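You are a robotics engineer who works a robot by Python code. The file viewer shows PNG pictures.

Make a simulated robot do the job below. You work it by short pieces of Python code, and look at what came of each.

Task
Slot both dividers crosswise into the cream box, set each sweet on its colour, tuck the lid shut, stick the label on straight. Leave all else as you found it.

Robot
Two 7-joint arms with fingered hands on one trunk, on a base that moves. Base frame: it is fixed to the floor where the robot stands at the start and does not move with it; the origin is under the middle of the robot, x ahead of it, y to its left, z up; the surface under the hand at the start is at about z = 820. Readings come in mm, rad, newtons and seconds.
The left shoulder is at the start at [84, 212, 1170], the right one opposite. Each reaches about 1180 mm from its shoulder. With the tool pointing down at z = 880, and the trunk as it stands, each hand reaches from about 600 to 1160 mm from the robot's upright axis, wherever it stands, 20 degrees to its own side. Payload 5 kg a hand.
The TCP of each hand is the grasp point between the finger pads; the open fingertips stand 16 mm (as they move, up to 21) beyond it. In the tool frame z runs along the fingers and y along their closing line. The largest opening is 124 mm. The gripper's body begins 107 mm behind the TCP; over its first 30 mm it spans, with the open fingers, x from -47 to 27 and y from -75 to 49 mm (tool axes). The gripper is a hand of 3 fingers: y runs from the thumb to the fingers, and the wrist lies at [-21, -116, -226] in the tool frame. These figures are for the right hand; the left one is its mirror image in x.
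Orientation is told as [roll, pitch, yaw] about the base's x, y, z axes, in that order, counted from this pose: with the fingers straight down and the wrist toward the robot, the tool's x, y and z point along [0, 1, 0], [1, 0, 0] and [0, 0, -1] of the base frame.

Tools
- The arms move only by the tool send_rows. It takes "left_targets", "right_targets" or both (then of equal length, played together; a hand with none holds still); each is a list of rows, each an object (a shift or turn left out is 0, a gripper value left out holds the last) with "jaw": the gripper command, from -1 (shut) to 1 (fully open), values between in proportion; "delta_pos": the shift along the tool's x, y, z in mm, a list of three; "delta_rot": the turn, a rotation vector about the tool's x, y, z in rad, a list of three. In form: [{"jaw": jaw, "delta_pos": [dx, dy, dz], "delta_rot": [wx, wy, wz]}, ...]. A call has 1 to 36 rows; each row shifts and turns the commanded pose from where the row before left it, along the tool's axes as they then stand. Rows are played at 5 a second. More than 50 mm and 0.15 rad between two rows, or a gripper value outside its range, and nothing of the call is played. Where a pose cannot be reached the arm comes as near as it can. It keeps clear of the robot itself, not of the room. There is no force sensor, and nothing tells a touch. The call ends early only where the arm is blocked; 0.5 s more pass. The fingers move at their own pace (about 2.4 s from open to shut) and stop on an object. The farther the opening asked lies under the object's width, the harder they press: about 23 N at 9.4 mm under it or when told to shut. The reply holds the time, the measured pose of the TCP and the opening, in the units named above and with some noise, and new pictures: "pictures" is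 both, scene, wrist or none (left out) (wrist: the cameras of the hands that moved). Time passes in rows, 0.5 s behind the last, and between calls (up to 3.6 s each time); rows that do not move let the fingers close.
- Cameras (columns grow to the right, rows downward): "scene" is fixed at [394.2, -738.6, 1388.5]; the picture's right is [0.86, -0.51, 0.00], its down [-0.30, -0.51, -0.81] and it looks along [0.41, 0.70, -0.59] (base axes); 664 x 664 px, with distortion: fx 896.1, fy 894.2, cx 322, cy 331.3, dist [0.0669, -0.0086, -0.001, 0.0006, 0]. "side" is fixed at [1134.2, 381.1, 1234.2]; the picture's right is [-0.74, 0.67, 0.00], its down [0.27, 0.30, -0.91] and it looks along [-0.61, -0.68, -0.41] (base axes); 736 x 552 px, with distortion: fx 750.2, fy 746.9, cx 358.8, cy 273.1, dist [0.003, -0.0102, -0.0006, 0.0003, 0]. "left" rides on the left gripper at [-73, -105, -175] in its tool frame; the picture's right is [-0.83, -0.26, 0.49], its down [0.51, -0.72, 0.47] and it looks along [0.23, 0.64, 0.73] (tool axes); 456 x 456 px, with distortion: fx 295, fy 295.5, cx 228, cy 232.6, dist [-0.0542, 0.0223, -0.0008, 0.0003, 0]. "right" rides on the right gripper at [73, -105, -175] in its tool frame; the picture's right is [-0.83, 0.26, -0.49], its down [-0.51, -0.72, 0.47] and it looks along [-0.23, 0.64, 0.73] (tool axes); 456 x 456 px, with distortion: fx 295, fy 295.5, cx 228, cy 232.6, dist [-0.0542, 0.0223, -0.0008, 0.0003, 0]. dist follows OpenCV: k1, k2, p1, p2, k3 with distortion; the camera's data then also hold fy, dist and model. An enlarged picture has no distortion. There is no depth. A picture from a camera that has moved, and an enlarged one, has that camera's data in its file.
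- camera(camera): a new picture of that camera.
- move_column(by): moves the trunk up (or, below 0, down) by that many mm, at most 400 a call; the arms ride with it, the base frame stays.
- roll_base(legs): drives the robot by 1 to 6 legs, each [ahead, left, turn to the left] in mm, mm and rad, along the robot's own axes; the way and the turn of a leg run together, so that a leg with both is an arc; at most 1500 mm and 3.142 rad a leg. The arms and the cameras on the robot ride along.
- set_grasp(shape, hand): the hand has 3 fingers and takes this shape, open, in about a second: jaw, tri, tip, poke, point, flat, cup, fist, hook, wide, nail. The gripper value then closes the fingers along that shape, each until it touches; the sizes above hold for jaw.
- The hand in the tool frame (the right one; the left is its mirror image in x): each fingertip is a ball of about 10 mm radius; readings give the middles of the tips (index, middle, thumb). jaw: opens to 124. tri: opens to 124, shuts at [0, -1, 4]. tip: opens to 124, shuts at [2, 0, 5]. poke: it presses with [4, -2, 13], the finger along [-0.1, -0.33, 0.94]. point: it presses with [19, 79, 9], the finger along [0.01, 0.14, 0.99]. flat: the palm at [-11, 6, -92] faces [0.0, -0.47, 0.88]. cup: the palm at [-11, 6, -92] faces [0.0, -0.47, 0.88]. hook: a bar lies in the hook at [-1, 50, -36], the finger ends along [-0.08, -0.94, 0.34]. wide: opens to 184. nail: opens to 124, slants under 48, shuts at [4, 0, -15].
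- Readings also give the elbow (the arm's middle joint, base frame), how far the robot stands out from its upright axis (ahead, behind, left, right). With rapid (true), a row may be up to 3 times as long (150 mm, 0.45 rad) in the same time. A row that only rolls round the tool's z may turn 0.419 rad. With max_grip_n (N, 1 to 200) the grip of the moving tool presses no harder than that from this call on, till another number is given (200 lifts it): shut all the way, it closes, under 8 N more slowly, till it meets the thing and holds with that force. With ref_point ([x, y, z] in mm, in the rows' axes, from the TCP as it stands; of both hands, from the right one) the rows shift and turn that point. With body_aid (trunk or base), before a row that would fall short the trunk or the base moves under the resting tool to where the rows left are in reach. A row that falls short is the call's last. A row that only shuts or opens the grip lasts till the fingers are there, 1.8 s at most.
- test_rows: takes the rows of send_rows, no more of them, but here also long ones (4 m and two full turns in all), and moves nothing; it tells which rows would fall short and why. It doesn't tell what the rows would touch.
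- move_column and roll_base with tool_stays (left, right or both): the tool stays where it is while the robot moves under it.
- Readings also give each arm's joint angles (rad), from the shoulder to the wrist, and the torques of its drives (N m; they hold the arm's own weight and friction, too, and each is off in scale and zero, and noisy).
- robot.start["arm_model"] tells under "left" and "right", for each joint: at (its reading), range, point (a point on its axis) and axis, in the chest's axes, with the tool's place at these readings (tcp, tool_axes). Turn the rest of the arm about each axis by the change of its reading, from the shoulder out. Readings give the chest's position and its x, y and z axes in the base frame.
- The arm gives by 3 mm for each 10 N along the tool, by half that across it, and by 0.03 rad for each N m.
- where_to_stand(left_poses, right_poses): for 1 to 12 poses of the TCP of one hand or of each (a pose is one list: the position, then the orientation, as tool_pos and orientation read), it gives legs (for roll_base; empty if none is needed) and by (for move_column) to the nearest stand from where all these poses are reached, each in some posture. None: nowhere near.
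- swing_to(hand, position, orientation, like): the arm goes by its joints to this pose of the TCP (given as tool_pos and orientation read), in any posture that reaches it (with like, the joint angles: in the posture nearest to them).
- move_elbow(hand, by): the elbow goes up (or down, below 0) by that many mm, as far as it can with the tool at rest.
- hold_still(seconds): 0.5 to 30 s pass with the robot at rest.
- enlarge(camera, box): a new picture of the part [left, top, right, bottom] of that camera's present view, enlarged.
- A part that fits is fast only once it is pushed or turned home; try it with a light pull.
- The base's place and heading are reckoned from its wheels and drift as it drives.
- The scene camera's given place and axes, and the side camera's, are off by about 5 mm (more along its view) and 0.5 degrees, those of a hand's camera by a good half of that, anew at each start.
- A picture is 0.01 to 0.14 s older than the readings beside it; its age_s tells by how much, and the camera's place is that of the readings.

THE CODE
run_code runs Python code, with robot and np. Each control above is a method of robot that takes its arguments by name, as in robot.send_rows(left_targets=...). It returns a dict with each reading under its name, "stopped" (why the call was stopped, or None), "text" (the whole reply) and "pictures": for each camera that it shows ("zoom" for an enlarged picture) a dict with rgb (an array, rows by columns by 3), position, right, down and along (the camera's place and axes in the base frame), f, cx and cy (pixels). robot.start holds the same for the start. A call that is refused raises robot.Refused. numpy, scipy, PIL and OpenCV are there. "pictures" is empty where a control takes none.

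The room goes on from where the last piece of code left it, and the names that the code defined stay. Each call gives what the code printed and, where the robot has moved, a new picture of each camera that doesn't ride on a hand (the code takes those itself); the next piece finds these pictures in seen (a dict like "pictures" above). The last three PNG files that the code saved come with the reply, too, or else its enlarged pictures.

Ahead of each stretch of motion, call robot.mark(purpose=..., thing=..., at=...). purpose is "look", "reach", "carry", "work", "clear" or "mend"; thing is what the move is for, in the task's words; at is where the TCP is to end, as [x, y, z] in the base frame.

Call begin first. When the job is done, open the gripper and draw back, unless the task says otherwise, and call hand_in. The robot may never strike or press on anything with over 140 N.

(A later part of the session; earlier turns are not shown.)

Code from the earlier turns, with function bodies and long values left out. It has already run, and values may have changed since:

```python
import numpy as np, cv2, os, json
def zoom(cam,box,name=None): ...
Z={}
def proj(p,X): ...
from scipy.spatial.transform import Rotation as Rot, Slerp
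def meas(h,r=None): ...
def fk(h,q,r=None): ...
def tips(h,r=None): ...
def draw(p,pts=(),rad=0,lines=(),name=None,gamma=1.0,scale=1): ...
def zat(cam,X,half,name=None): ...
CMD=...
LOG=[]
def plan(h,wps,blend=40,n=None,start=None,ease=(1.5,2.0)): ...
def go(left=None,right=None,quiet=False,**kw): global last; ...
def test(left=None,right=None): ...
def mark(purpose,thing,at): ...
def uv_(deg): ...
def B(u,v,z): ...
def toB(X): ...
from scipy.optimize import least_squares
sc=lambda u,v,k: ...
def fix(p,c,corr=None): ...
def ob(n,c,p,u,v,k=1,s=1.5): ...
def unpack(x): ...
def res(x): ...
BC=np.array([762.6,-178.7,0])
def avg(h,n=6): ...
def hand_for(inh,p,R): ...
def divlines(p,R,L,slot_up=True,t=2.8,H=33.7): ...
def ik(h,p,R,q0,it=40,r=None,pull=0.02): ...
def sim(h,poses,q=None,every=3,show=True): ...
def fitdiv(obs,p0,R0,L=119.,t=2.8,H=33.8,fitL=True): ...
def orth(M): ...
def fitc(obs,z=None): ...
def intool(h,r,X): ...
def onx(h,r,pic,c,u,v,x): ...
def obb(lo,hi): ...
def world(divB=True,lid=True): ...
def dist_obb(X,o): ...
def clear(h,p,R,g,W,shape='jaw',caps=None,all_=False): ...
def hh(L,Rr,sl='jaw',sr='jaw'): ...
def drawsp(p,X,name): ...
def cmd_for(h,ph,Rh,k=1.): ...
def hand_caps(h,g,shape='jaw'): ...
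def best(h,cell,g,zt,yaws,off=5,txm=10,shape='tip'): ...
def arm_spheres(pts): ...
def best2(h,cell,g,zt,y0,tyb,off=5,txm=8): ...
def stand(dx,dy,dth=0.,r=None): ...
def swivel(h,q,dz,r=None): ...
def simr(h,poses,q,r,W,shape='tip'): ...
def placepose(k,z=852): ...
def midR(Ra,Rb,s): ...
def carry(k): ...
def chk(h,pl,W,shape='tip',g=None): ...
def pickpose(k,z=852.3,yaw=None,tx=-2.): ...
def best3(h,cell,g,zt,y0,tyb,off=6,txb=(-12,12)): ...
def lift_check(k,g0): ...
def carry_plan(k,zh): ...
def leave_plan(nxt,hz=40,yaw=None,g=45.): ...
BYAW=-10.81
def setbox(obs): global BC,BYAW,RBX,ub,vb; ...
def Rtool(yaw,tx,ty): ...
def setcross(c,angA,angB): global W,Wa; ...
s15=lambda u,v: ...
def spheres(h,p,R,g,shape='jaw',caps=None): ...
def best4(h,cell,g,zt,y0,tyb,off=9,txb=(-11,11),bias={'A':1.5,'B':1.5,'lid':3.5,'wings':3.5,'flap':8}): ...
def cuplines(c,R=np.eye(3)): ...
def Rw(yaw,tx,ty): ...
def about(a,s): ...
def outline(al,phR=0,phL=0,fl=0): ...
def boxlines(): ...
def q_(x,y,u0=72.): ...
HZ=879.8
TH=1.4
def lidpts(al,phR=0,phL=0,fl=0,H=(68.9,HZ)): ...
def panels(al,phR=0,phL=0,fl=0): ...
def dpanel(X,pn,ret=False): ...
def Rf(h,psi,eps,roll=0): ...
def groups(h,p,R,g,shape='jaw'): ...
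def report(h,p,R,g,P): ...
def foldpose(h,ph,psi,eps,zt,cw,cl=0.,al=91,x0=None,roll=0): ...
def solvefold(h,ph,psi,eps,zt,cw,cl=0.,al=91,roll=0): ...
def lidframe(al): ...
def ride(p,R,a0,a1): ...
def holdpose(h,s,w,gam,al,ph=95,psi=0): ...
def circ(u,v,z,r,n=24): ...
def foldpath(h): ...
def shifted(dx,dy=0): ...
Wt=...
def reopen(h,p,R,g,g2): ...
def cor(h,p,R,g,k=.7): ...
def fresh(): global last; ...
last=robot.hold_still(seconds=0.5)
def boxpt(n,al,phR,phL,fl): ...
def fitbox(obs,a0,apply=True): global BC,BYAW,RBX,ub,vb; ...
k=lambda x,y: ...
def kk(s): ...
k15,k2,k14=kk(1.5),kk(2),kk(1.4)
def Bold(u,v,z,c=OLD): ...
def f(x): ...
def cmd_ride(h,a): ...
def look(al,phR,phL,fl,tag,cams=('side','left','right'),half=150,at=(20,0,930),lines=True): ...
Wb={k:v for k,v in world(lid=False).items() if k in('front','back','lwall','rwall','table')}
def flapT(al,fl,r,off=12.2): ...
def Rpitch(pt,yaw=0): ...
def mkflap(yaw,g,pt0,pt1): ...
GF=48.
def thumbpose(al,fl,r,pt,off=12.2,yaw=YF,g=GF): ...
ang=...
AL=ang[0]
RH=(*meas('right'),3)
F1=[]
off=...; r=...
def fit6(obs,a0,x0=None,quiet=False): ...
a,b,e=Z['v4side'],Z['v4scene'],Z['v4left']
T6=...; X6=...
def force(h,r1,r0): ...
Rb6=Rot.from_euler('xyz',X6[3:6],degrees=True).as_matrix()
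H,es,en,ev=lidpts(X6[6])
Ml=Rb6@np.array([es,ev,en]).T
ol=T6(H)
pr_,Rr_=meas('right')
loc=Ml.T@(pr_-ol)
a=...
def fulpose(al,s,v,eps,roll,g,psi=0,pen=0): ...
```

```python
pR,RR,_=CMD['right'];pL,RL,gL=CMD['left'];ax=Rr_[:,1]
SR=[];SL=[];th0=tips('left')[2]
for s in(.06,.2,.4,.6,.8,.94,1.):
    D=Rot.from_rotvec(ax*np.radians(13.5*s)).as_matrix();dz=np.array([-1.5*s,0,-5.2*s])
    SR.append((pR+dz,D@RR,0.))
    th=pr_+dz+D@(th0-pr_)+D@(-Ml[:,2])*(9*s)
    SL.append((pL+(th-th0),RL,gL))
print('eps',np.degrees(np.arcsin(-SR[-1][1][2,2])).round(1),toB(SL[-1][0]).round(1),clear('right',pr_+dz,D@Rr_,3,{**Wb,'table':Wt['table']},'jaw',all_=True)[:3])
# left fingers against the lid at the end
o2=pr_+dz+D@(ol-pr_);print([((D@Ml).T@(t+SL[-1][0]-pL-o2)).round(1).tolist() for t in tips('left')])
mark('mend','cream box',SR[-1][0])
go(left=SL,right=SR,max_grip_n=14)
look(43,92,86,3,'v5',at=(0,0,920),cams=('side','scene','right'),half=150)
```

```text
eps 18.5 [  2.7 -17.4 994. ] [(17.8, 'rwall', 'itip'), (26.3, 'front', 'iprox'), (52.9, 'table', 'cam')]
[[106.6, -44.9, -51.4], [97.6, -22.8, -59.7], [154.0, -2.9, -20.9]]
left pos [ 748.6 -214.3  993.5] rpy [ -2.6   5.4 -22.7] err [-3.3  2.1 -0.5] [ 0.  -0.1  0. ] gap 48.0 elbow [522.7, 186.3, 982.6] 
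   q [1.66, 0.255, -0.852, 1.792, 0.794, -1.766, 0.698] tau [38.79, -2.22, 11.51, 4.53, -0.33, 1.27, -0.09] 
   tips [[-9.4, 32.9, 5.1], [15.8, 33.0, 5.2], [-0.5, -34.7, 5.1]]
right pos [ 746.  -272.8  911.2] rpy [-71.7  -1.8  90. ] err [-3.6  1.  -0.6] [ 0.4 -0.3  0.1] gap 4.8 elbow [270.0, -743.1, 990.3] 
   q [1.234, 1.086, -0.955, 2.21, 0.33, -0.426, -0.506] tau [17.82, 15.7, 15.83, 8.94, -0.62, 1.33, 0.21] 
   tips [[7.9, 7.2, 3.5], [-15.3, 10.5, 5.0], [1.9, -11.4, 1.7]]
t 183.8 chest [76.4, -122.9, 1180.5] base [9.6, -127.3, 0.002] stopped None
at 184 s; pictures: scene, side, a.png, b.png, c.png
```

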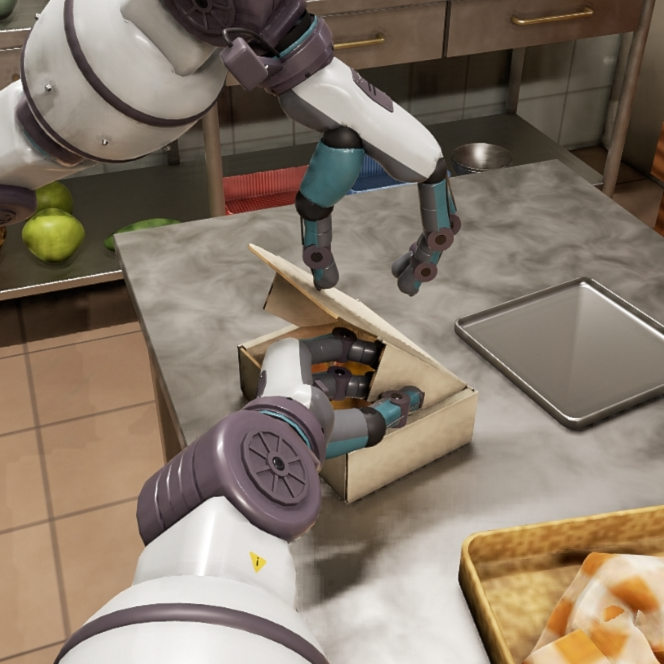

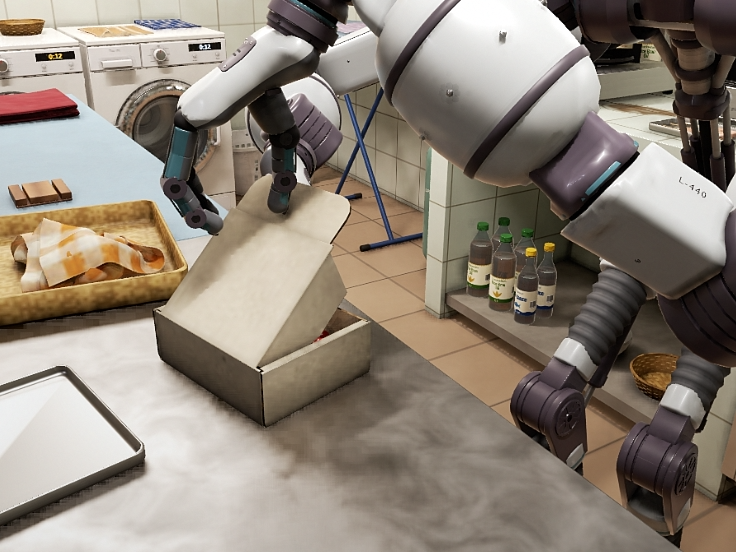

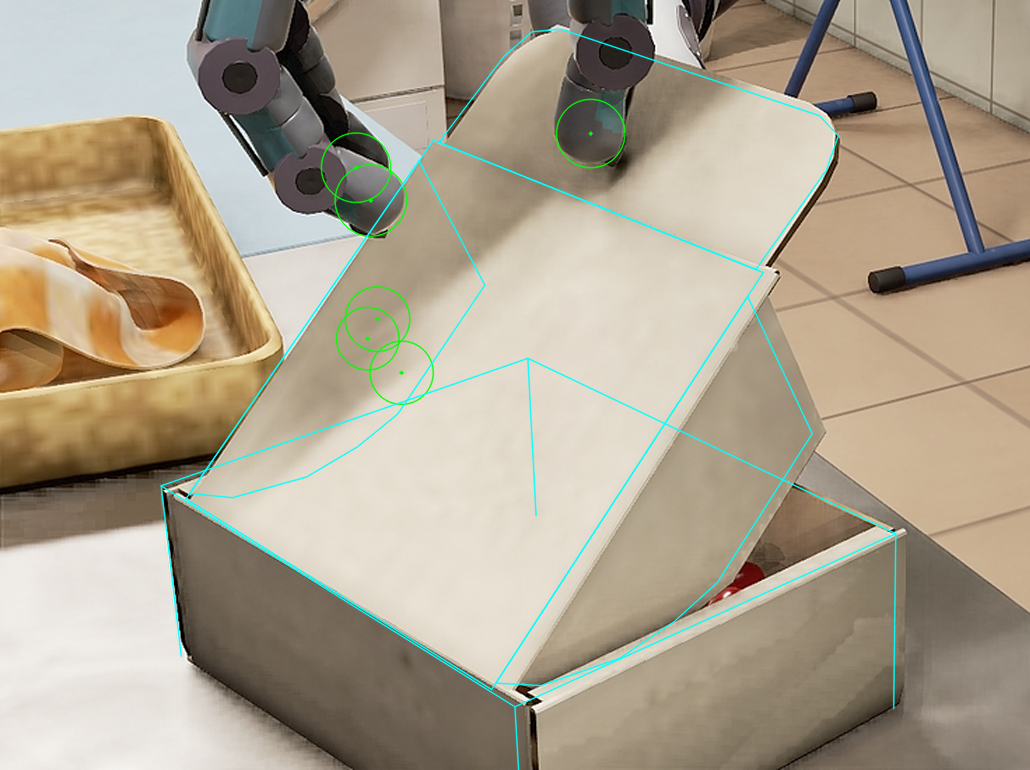

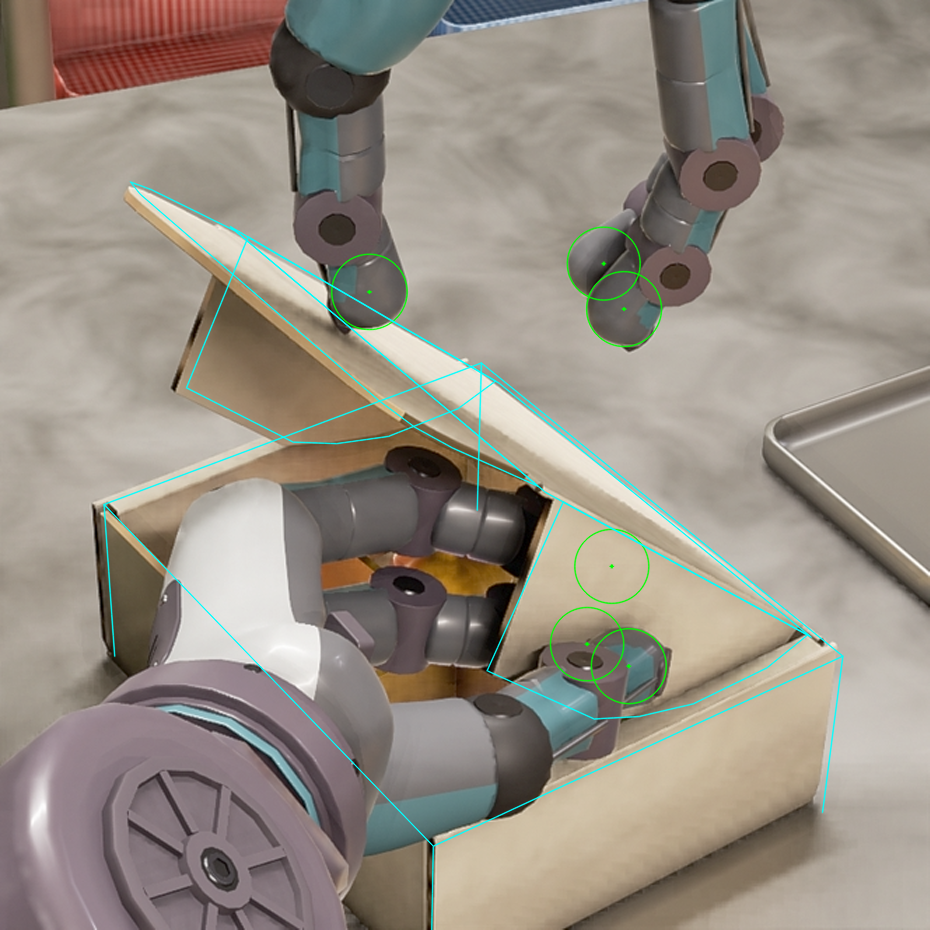

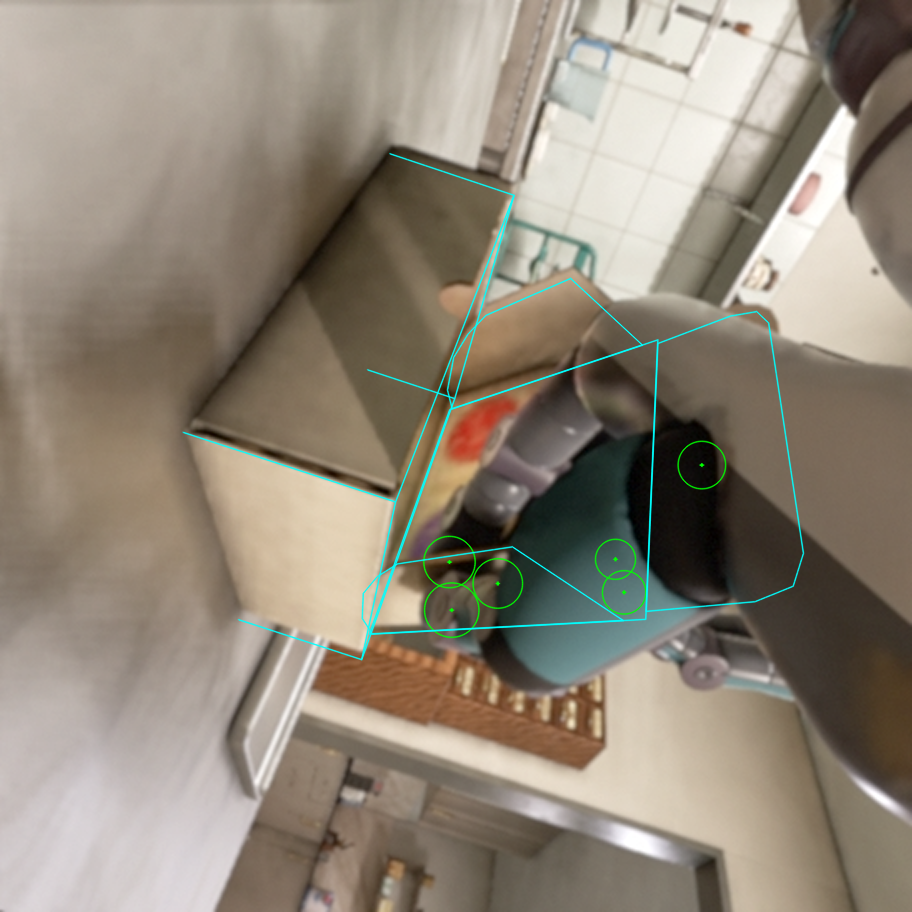

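```python
a,b,e=Z['v5side'],Z['v5scene'],Z['v5right']
obs=[('BR',a,k14(165,487)),('BRb',a,k14(188,657)),('BL',a,k14(531,706)),('FL',a,k14(906,530)),('FLb',a,k14(902,704)),('CL',a,k14(777,274)),('CR',a,k14(430,143)),('WL1',a,k14(825,432)),
 ('BR',b,k14(835,648)),('BRb',b,k14(814,802)),('WR1',b,k14(497,672)),('WL1',b,k14(175,389)),('TL1',b,k14(126,197)),('FL',b,k14(94,504)),('FLb',b,k14(104,656)),('FR',b,k14(430,843)),('FR',e,k2(391,491)),('FRb',e,k2(190,426)),('FL',e,k2(514,184)),('FLb',e,k2(393,147))]
fit6(obs,[43,92,86,3]);ang=fitbox(obs,[43,92,86,3])
Wb={k:v for k,v in world(lid=False).items() if k in('front','back','lwall','rwall')};Wb['table']=Wt['table']
for al,s,eps,roll,g in[(46,120,-15,-30,54),(46,120,-20,-40,56),(46,116,-20,-40,56),(46,120,-25,-45,56),(46,116,-25,-30,56),(46,116,-10,-45,56),(46,116,-5,-35,56),(50,116,-15,-35,56)]:
    x=fulpose(al,s,-33,eps,roll,g);X,nm=spheres('right',*x)
    fm=next(f for f in range(0,150) if dpanel(X,panels(al,88,86,f)['flap']).min()<1.5);d=dpanel(X,panels(al,88,86,fm)['flap'])
    q,ep,er,pts=ik('right',x[0],x[1],last['right_joint angles'],it=100)
    print(al,s,eps,roll,toB(x[0]).round(),'flap max',fm,nm[d.argmin()],clear('right',*x,Wb,'jaw',all_=True)[:2],report('right',*x,panels(al,86,86,0)),np.round(q,2).tolist(),round(ep,1),pts[3].round(),pts[5].round())
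```

```text
centre [ 747.2 -196.5    0.2] roll,pitch,yaw [ 0.  -0.1  3.2] al,phR,phL,fl [43.  85.7 86.1  4.3] 
 corners z {'FLb': np.float64(0.0), 'FRb': np.float64(0.0), 'BLb': np.float64(0.4), 'BRb': np.float64(0.3)} 
 res [('BR', [0.5, 0.5]), ('BRb', [-0.5, 0.7]), ('BL', [0.3, 0.2]), ('FL', [-0.1, 0.5]), ('FLb', [0.3, 0.7]), ('CL', [-0.3, -0.8]), ('CR', [2.4, -0.7]), ('WL1', [-0.5, 0.0]), ('BR', [-0.3, -0.2]), ('BRb', [0.1, 0.2]), ('WR1', [-0.7, 1.2]), ('WL1', [-0.0, -0.6]), ('TL1', [0.1, 0.0]), ('FL', [-0.3, 0.1]), ('FLb', [0.1, -0.2]), ('FR', [0.0, -0.3]), ('FR', [1.6, 1.7]), ('FRb', [-0.9, 0.8]), ('FL', [0.9, 1.6]), ('FLb', [-0.7, -0.4])]
box [ 747.1 -196.5] yaw 3.22 al,phR,phL,fl [43.  85.8 86.   4.6] res mm [('BR', [0.5, 0.8]), ('BRb', [-0.4, 1.0]), ('BL', [0.4, 0.6]), ('FL', [-0.1, 0.6]), ('FLb', [0.4, 0.6]), ('CL', [-0.5, -0.6]), ('CR', [2.2, -0.6]), ('WL1', [-0.5, 0.1]), ('BR', [-0.4, -0.0]), ('BRb', [-0.0, 0.5]), ('WR1', [-0.7, 1.1]), ('WL1', [0.0, -0.7]), ('TL1', [0.2, 0.1]), ('FL', [-0.3, 0.1]), ('FLb', [0.0, -0.1]), ('FR', [0.1, -0.3]), ('FR', [1.6, 1.8]), ('FRb', [-0.9, 0.7]), ('FL', [0.9, 1.6]), ('FLb', [-0.7, -0.6])]
46 120 -15 -30 [-28. -72. 961.] flap max 78 mpip [(25.7, 'front', 'ipip'), (37.9, 'rwall', 'iprox')] mtip/lid -0.0 @[119, -33]; mtip/flap 8.0 @[-33, 0] [1.08, 1.07, -0.88, 2.3, -0.17, -0.47, -0.92] 0.0 [ 243. -739.  959.] [ 491. -373.  976.]
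46 120 -20 -40 [-31. -72. 967.] flap max 86 mpip [(25.0, 'front', 'ipip'), (34.3, 'rwall', 'iprox')] mtip/lid 0.0 @[119, -33]; mtip/flap 7.9 @[-33, 0] [1.16, 1.07, -0.99, 2.32, -0.27, -0.59, -0.99] 0.0 [ 256. -740.  970.] [ 482. -358.  975.]
46 116 -20 -40 [-28. -72. 964.] flap max 91 mpip [(23.1, 'front', 'ipip'), (31.3, 'rwall', 'iprox')] mtip/lid -0.0 @[115, -33] [1.16, 1.07, -0.99, 2.31, -0.28, -0.58, -0.99] 0.0 [ 257. -738.  969.] [ 485. -358.  973.]
46 120 -25 -45 [-33. -70. 970.] flap max 93 mpip [(23.9, 'front', 'iprox'), (30.4, 'rwall', 'iprox')] mtip/lid 0.0 @[120, -33]; mtip/flap 7.9 @[-33, 0] [1.1, 1.04, -0.96, 2.32, -0.38, -0.62, -1.06] 0.0 [ 252. -731.  950.] [ 477. -349.  962.]
46 116 -25 -30 [-26. -73. 957.] flap max 92 mpip [(15.5, 'front', 'iprox'), (23.7, 'rwall', 'iprox')] mtip/lid -0.0 @[115, -33] [0.8, 0.91, -0.62, 2.24, -0.34, -0.31, -1.04] 0.0 [ 199. -700.  877.] [ 494. -373.  931.]
46 116 -10 -45 [-27. -70. 969.] flap max 83 mpip [(29.2, 'front', 'ipip'), (41.2, 'rwall', 'iprox')] mtip/lid 0.0 @[115, -33] [1.59, 1.12, -1.36, 2.35, 0.03, -0.73, -1.03] 0.0 [ 304. -750. 1053.] [ 490. -348. 1025.]
46 116 -5 -35 [-25. -72. 963.] flap max 72 mprox [(30.8, 'front', 'ipip'), (44.7, 'rwall', 'iprox')] mtip/lid 0.0 @[115, -33] [1.52, 1.14, -1.27, 2.33, 0.12, -0.61, -0.94] 0.0 [ 290. -755. 1048.] [ 499. -366. 1027.]
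50 116 -15 -35 [-21. -72. 968.] flap max 87 mpip [(31.6, 'front', 'ipip'), (39.4, 'rwall', 'iprox')] mtip/lid -0.0 @[115, -33] [1.23, 1.09, -1.03, 2.3, -0.15, -0.55, -0.94] 0.0 [ 265. -744.  989.] [ 496. -366.  990.]
at 184 s; pictures: none, as the robot has not moved
```

```python
AL=46.;VF=-26.
ERR={h:(meas(h)[0]-CMD[h][0],Rot.from_matrix(meas(h)[1]@CMD[h][1].T).as_rotvec()) for h in('left','right')}
def stage1(fl,al=None,rn=42.,extra=0):
    al=AL if al is None else al
    pt=-6+12*np.clip((fl-40)/45,0,1);t=fl-al+22.6-(pt+4)
    if t<38: r=rn-14*np.sin(np.radians(t));off=1.4+14*np.cos(np.radians(t))
    else: r=rn-8.6-11*np.radians(t-38);off=12.4
    return thumbpose(al,fl,r,pt,off=off+extra)
FU=fulpose(AL,119,-33,-21,-38,56)
pR,RR,_=CMD['right'];o,M=lidframe(43)
f43=fulpose(43,117,-35,-17,-34,56,pen=-3);fm_=fulpose(43,96,-48,3,-14,38,pen=-5)
wp=[cor('right',*fm_)+(14,),cor('right',*f43)+(14,),cor('right',*FU)+(6,)]
RP=[(pR,RR,13.),(pR,RR,20.)]+plan('right',wp,blend=[12,5],start=[pR,RR,20.])
gs=[20]
for i in range(2,len(RP)):
    g=RP[i][2]
    if g-gs[-1]>=3.5 or (g>55.9 and gs[-1]<52.6): gs.append(56. if g>52.4 else g)
    else: gs.append(gs[-1])
    RP[i]=(RP[i][0],RP[i][1],gs[-1])
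hov=stage1(4,extra=4);pL,RL,_=CMD['left']
LP=plan('left',[(pL+[0,0,12],RL,GF,10),cor('left',*stage1(4,extra=10))+(12,),cor('left',*hov)+(5,)],blend=6,n=len(RP))
P=panels(43,86,86,4);un=lambda h,x:(x[0]+ERR[h][0]*.8,x[1],x[2])
for x in RP: print(round(x[2]),report('right',*un('right',x),P),clear('right',*un('right',x),Wb,'jaw'))
print([round(min(dpanel(spheres('left',*un('left',x))[0],pn).min() for pn in P.values())) for x in LP],[round(hh(un('left',l),un('right',r_))[0]) for l,r_ in zip(LP,RP)])
for fl in(20,40,60,75,85): x=stage1(fl);print(fl,toB(x[0]).round(),report('left',*x,panels(AL,86,86,fl)),hh(x,FU),round(dpanel(spheres('right',*FU)[0],panels(AL,86,86,fl)['flap']).min(),1))
test(left=LP+[stage1(f) for f in(20,40,60,85)],right=RP);
```

```text
13 ttip/wR 1.7 @[73, 28]; mdip/lid -1.7 @[82, -43]; mtip/wR 4.2 @[77, 9] (18.6, 'rwall', 'itip')
20 ttip/wR 5.2 @[73, 28]; mdip/lid -1.8 @[82, -39]; mtip/wR 7.7 @[77, 9] (19.3, 'rwall', 'ttip')
20 ttip/wR 5.5 @[75, 28]; mtip/lid -1.1 @[79, -58]; mtip/wR 8.0 @[79, 9] (21.3, 'rwall', 'ttip')
27 mtip/lid 0.4 @[85, -54] (21.8, 'front', 'iprox')
33 mtip/lid 2.6 @[91, -51] (17.8, 'front', 'ipip')
38 mtip/lid 4.5 @[96, -47] (14.4, 'front', 'ipip')
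43 mtip/lid 4.9 @[102, -44] (13.2, 'front', 'ipip')
47 mtip/lid 4.5 @[107, -41] (13.4, 'front', 'ipip')
52 mtip/lid 4.0 @[112, -38] (14.2, 'front', 'ipip')
56 mtip/lid 2.7 @[116, -35] (16.0, 'front', 'ipip')
56 mtip/lid -1.3 @[118, -34] (19.5, 'front', 'ipip')
56 mtip/lid -4.6 @[119, -33]; mtip/flap 6.4 @[-33, 0] (22.5, 'front', 'ipip')
56 mtip/lid -5.8 @[119, -33]; mtip/flap 5.8 @[-33, 0] (23.5, 'front', 'ipip')
[6, 9, 12, 15, 16, 17, 18, 20, 21, 20, 18, 16, 16] [34, 37, 42, 50, 57, 60, 61, 62, 61, 56, 50, 46, 44]
20 [ -25.  -40. 1009.] ttip/flap 3.0 @[-26, 42] (34.2, 'itip', 'ttip') 8.4
40 [-29. -40. 995.] ttip/flap 2.3 @[-26, 38] (20.9, 'mtip', 'mtip') 8.2
60 [-30. -40. 984.] ttip/flap 0.7 @[-26, 34]; itip/lid 4.6 @[122, -62] (15.6, 'mtip', 'mtip') 8.1
75 [-28. -40. 977.] ttip/flap 0.0 @[-26, 32]; itip/lid 2.6 @[116, -62] (15.0, 'mtip', 'mtip') 6.8
85 [-26. -40. 973.] ttip/flap 0.0 @[-26, 31]; itip/lid 2.7 @[113, -62] (10.9, 'ttip', 'mdip') 2.8
17 rows: every row is in reach
left fingertips at the last pose, as now bent (base frame): [[749.0, -258.0, 970.0], [760.0, -235.0, 971.0], [690.0, -224.0, 965.0]]
right fingertips at the last pose, as now bent (base frame): [[728.0, -270.0, 957.0], [722.0, -254.0, 972.0], [721.0, -281.0, 971.0]]
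at 184 s; pictures: scene, side
```

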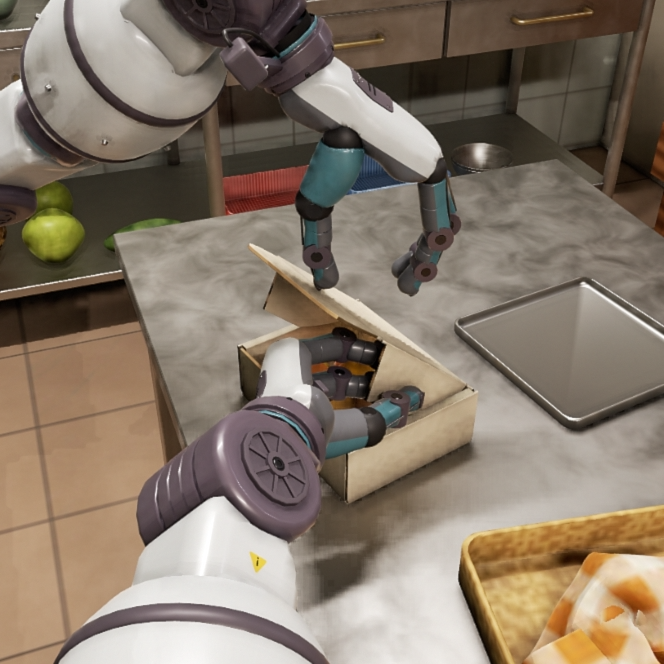

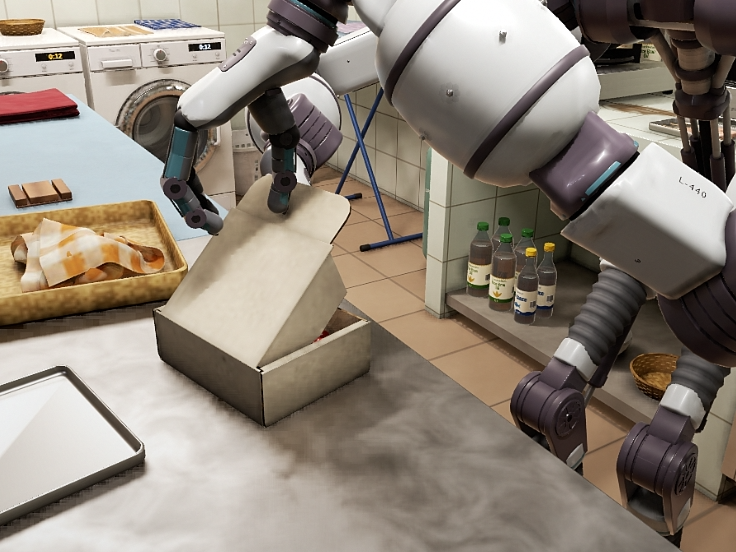

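```python
dn=M[:,2]
RP[1]=(RP[1][0]+2*dn,RP[1][1],RP[1][2]);RP[2]=(RP[2][0]+2.5*dn,RP[2][1],RP[2][2]);RP[3]=(RP[3][0]+1.5*dn,RP[3][1],RP[3][2])
mark('mend','lid',RP[-1][0])
go(left=LP,right=RP,max_grip_n=20)
look(AL,86,86,4,'v6',at=(0,0,935),cams=('side','scene','right'),half=150)
o,M=lidframe(AL)
for h in('left','right'): print(h,[(M.T@(t-o)).round(1).tolist() for t in tips(h)])
```

```text
left pos [ 733.9 -237.8 1021.4] rpy [ -2.4   5.4 -21.9] err [-2.4  1.3 -0.1] [ 0.1 -0.1 -0. ] gap 48.4 elbow [536.4, 170.8, 1005.0] 
   q [1.724, 0.227, -0.885, 1.799, 0.824, -1.801, 0.775] tau [40.02, -2.47, 12.49, 4.11, -0.46, 1.4, -0.06] 
   tips [[-9.4, 32.9, 5.1], [15.8, 33.0, 5.2], [-0.5, -34.8, 3.0]]
right pos [ 719.8 -270.7  965. ] rpy [-116.    34.8   77.5] err [-4.1  0.1 -0.5] [ 0.6 -0.2 -0. ] gap 53.4 elbow [249.8, -737.8, 965.2] 
   q [1.122, 1.072, -0.972, 2.311, -0.356, -0.548, -0.913] tau [15.59, 16.36, 14.76, 10.97, -0.93, 0.05, -0.12] 
   tips [[8.0, 36.9, 5.2], [-15.6, 37.3, 4.9], [0.1, -38.2, 3.5]]
t 186.8 chest [76.4, -122.8, 1180.1] base [9.6, -127.3, 0.002] stopped None
left [[137.4, -63.0, -50.4], [129.1, -40.2, -57.2], [182.8, -26.2, -15.0]]
right [[102.3, -48.3, 19.4], [119.3, -33.5, 12.4], [151.1, -102.9, 0.7]]
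at 187 s; pictures: scene, side, a.png, b.png, c.png
```

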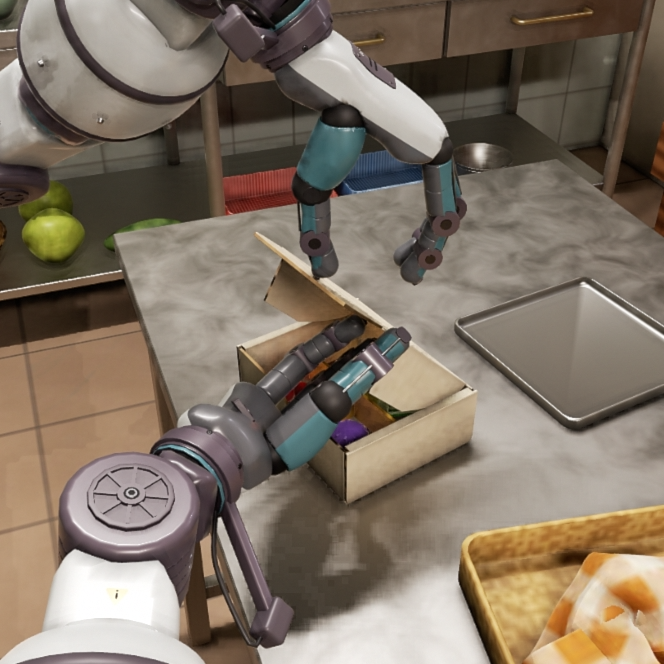

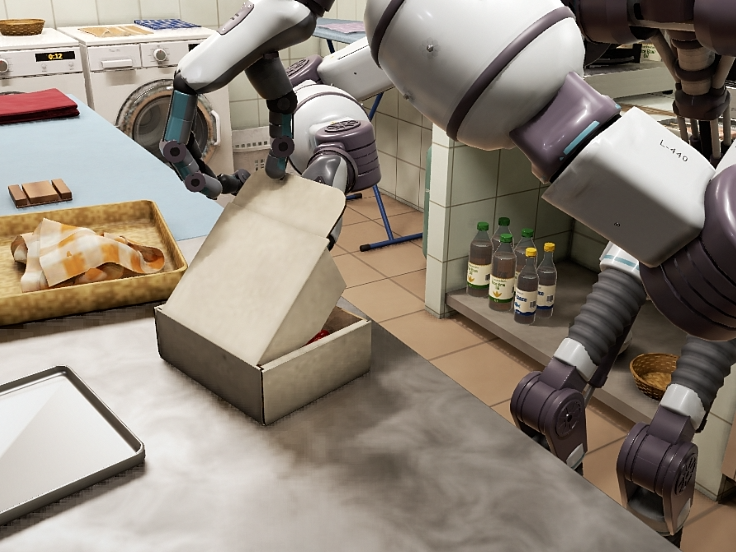

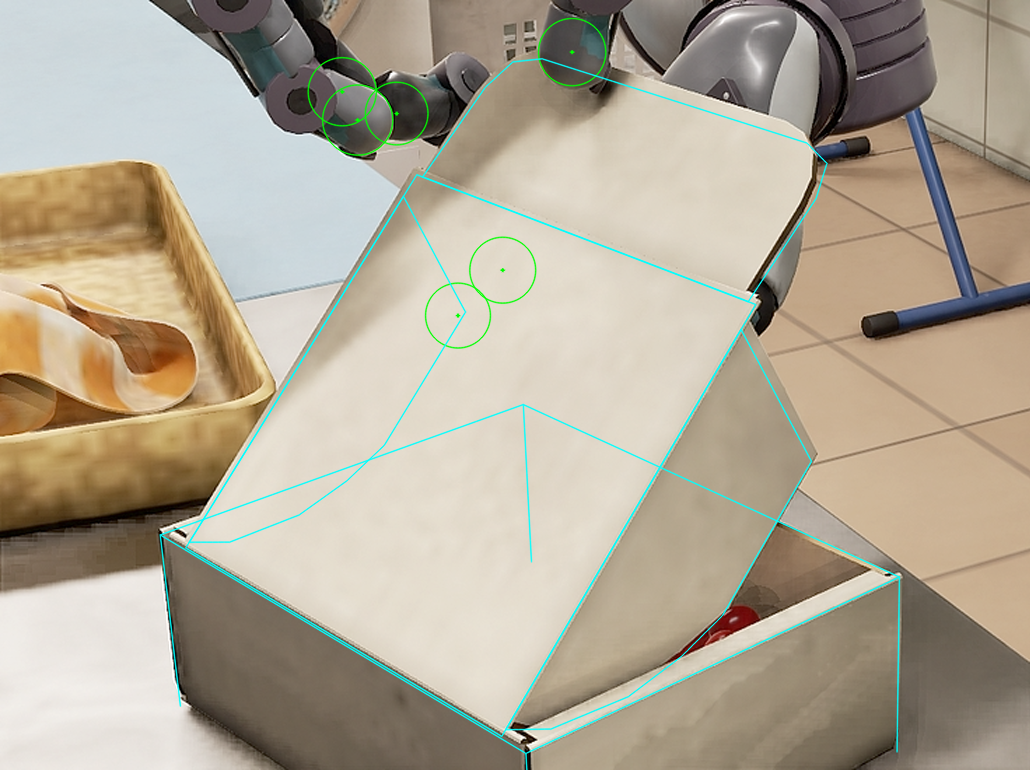

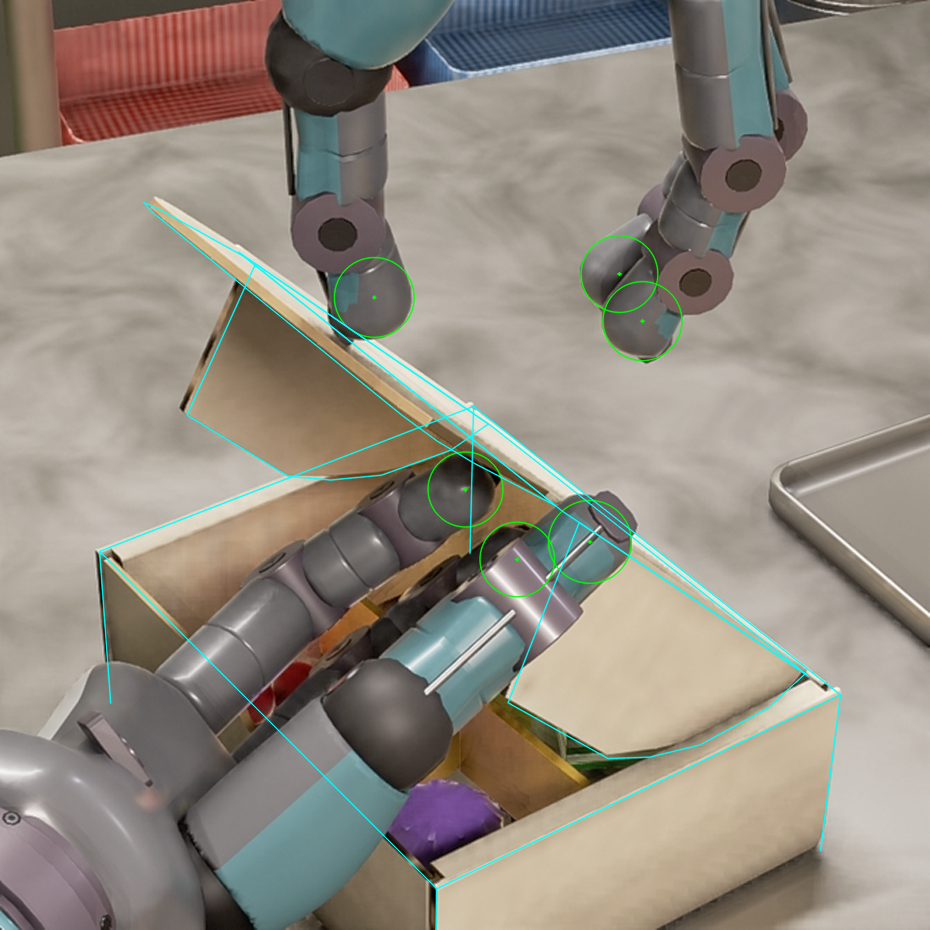

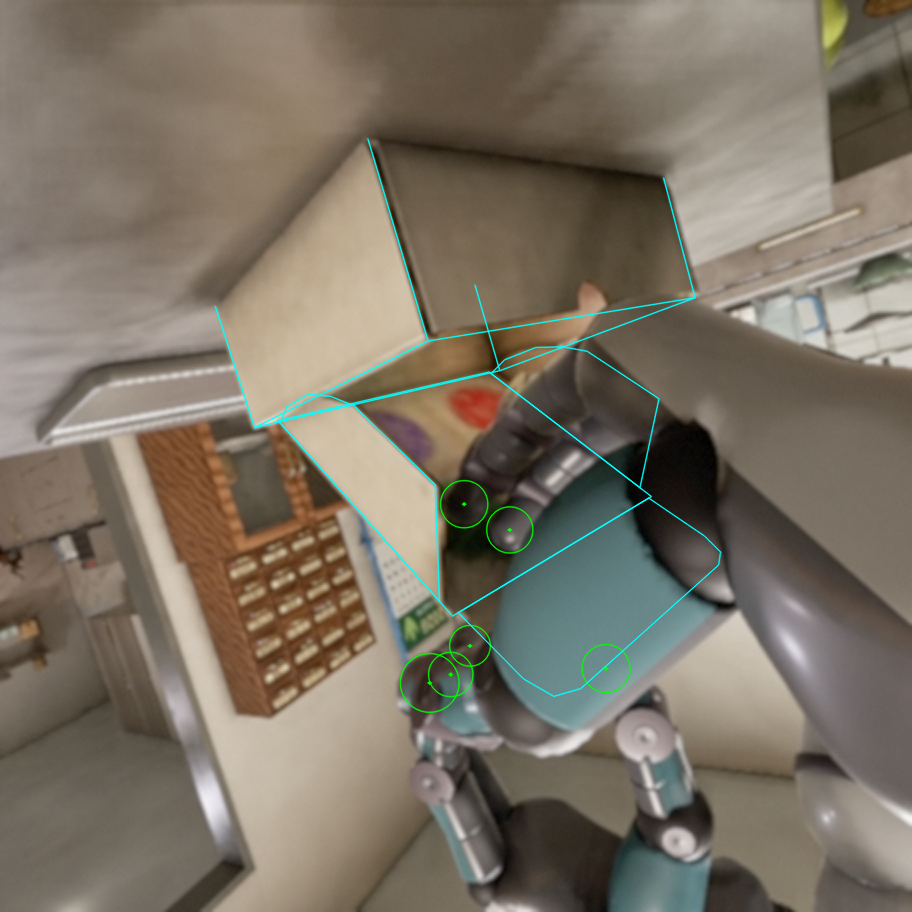

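```python
ERR={h:(meas(h)[0]-CMD[h][0],Rot.from_matrix(meas(h)[1]@CMD[h][1].T).as_rotvec()) for h in('left','right')}
F1=[cor('left',*stage1(f),k=.85) for f in(5,13,22,31,38,42)]
mark('work','lid',F1[-1][0])
go(left=F1,max_grip_n=25)
look(AL,86,86,42,'v7',at=(0,0,935),cams=('side','scene'),half=150)
for h in('left','right'): print(h,[(M.T@(t-o)).round(1).tolist() for t in tips(h)])
print(force('right',LOG[-1],LOG[-2]),force('left',LOG[-1],LOG[-2]))
```

```text
left pos [ 720.4 -239.   994.8] rpy [ -2.8   5.3 -21.8] err [-1.4  0.6  1. ] [-0.2  0.4  0.1] gap 48.5 elbow [526.8, 173.7, 984.5] 
   q [1.679, 0.241, -0.902, 1.847, 0.796, -1.789, 0.799] tau [36.97, -3.28, 11.52, 3.9, -0.26, 0.97, -0.19] 
   tips [[-9.4, 32.9, 5.1], [15.8, 33.0, 5.2], [0.5, -36.4, 3.3]]
right pos [ 719.7 -271.9  962.9] rpy [-115.9   35.1   77.8] err [-4.2 -1.1 -2.6] [ 0.3 -0.1  0.2] gap 56.0 elbow [248.0, -737.8, 965.0] 
   q [1.122, 1.075, -0.976, 2.309, -0.353, -0.543, -0.916] tau [17.69, 16.38, 17.12, 10.64, -1.46, -0.35, -0.15] 
   tips [[8.0, 36.9, 5.2], [-14.6, 38.2, 4.8], [0.1, -38.2, 3.5]]
t 188.5 chest [76.4, -122.8, 1180.1] base [9.6, -127.3, 0.002] stopped None
left [[127.7, -63.4, -22.3], [119.4, -40.6, -29.0], [173.7, -25.2, 14.2]]
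right [[100.9, -49.6, 21.2], [116.7, -34.6, 14.9], [149.7, -104.0, 2.1]]
(array([ 2.1,  0. ,  2.4, -0.3, -0.5, -0.4, -0. ]), array([ 0.8, -1.9,  3. ]), array([ 2.7, -0.4,  2.7])) (array([-3. , -0.8, -1. , -0.2,  0.2, -0.4, -0.1]), array([-1.2,  1.2, -0.7]), array([-1. , -1.1, -3.5]))
at 189 s; pictures: scene, side, a.png, b.png
```

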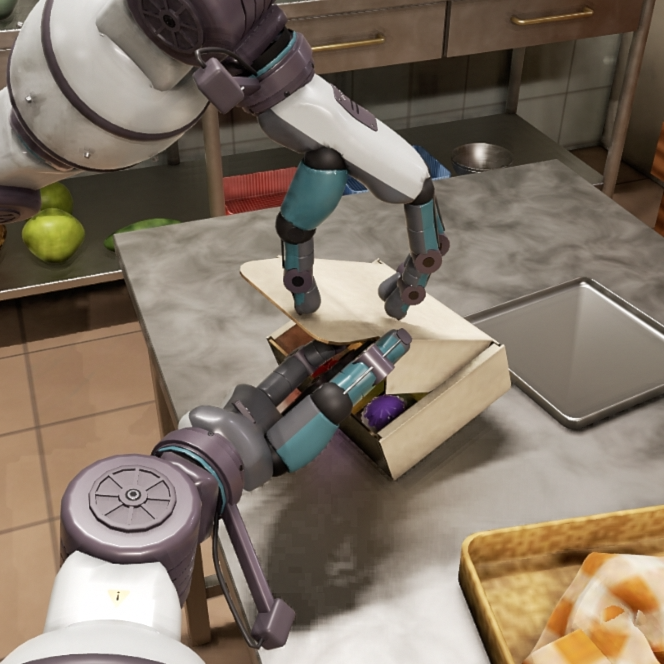

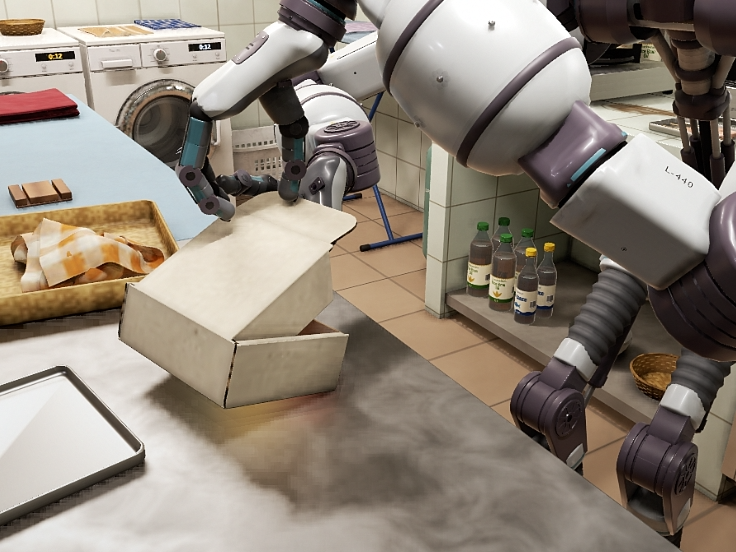

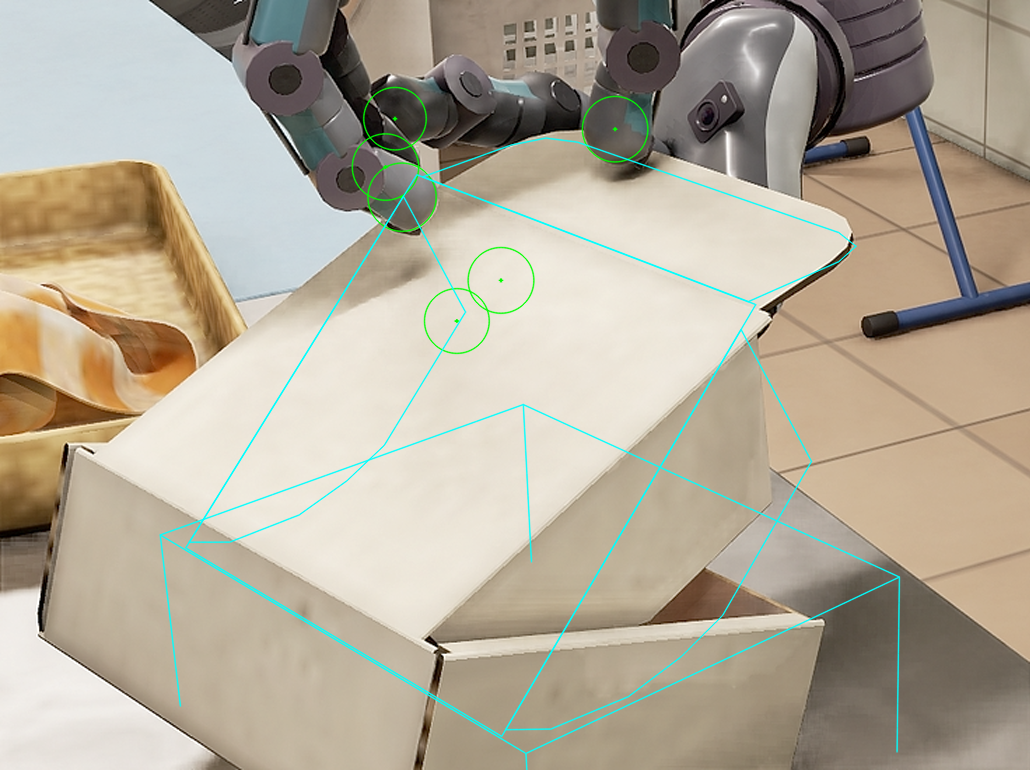

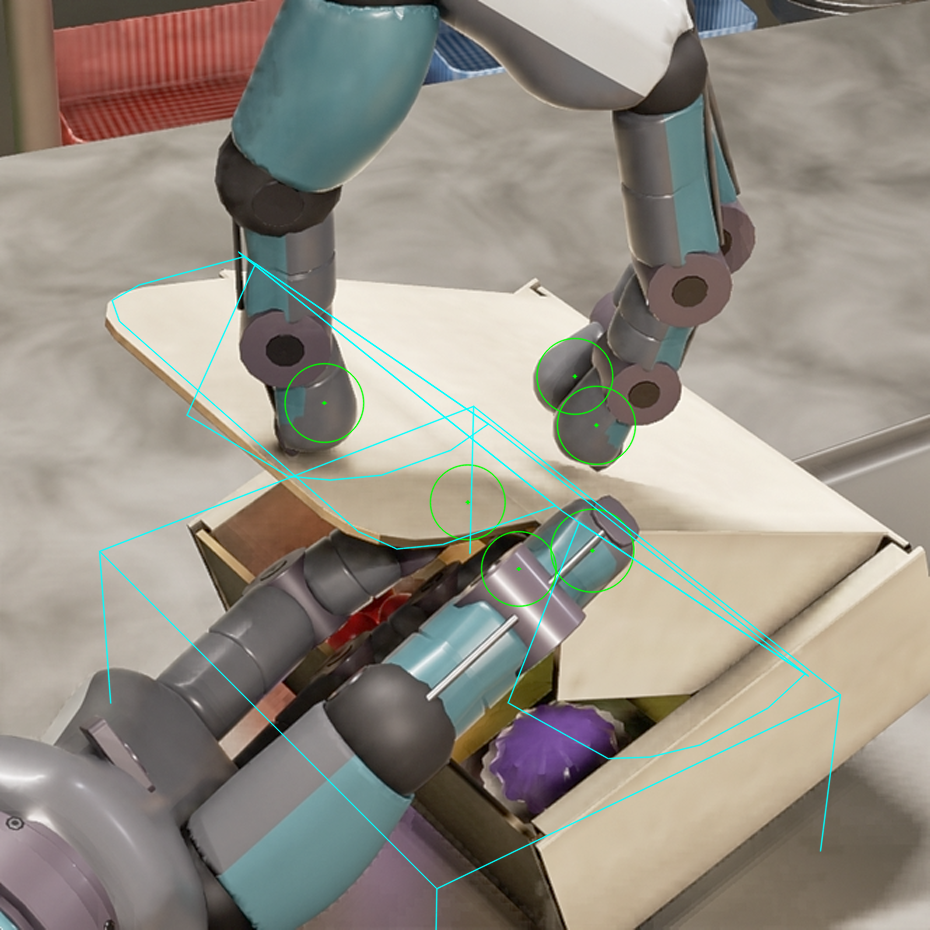

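```python
a,b=Z['v7side'],Z['v7scene']
Z['u5']=fix(zoom('right',[0,0,456,456]),'right');draw(Z['u5'],name='a.png',gamma=.7,scale=2)
Z['u6']=fix(zat('side',B(20,20,880),170),'side');draw(Z['u6'],name='b.png',gamma=.8,scale=1.4)
Z['u7']=fix(zat('scene',B(20,-40,880),130),'scene');draw(Z['u7'],name='c.png',gamma=.8,scale=1.4)
obs=[('BR',a,k14(66,445)),('BRb',a,k14(40,634)),('BL',a,k14(440,655)),('FL',a,k14(825,620)),('CL',a,k14(768,315)),('WL1',a,k14(771,503)),('TL0',a,k14(849,253)),
 ('BR',b,k14(921,550)),('WR1',b,k14(559,698)),('TL1',b,k14(107,322)),('FL',b,k14(190,524)),('FR',b,k14(537,843)),('BL',b,k14(535,281)),('CL',b,k14(224,274))]
X7,T7=fit6(obs,[43,86,86,12])
```

```text
centre [ 793.2 -193.8   21.4] roll,pitch,yaw [ -0.2 -17.1   3.8] al,phR,phL,fl [40.3 87.4 85.1 11.1] 
 corners z {'FLb': np.float64(0.4), 'FRb': np.float64(1.0), 'BLb': np.float64(41.8), 'BRb': np.float64(42.3)} 
 res [('BR', [0.5, -0.8]), ('BRb', [-0.9, 0.5]), ('BL', [0.5, 0.1]), ('FL', [-0.4, -0.7]), ('CL', [0.2, 0.2]), ('WL1', [-0.0, 0.1]), ('TL0', [-0.3, 1.1]), ('BR', [0.4, 0.1]), ('WR1', [0.0, -0.0]), ('TL1', [-0.1, -0.6]), ('FL', [-0.9, -0.0]), ('FR', [0.0, 1.0]), ('BL', [0.2, -0.2]), ('CL', [-0.1, -0.5])]
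at 189 s; pictures: a.png, b.png, c.png
```

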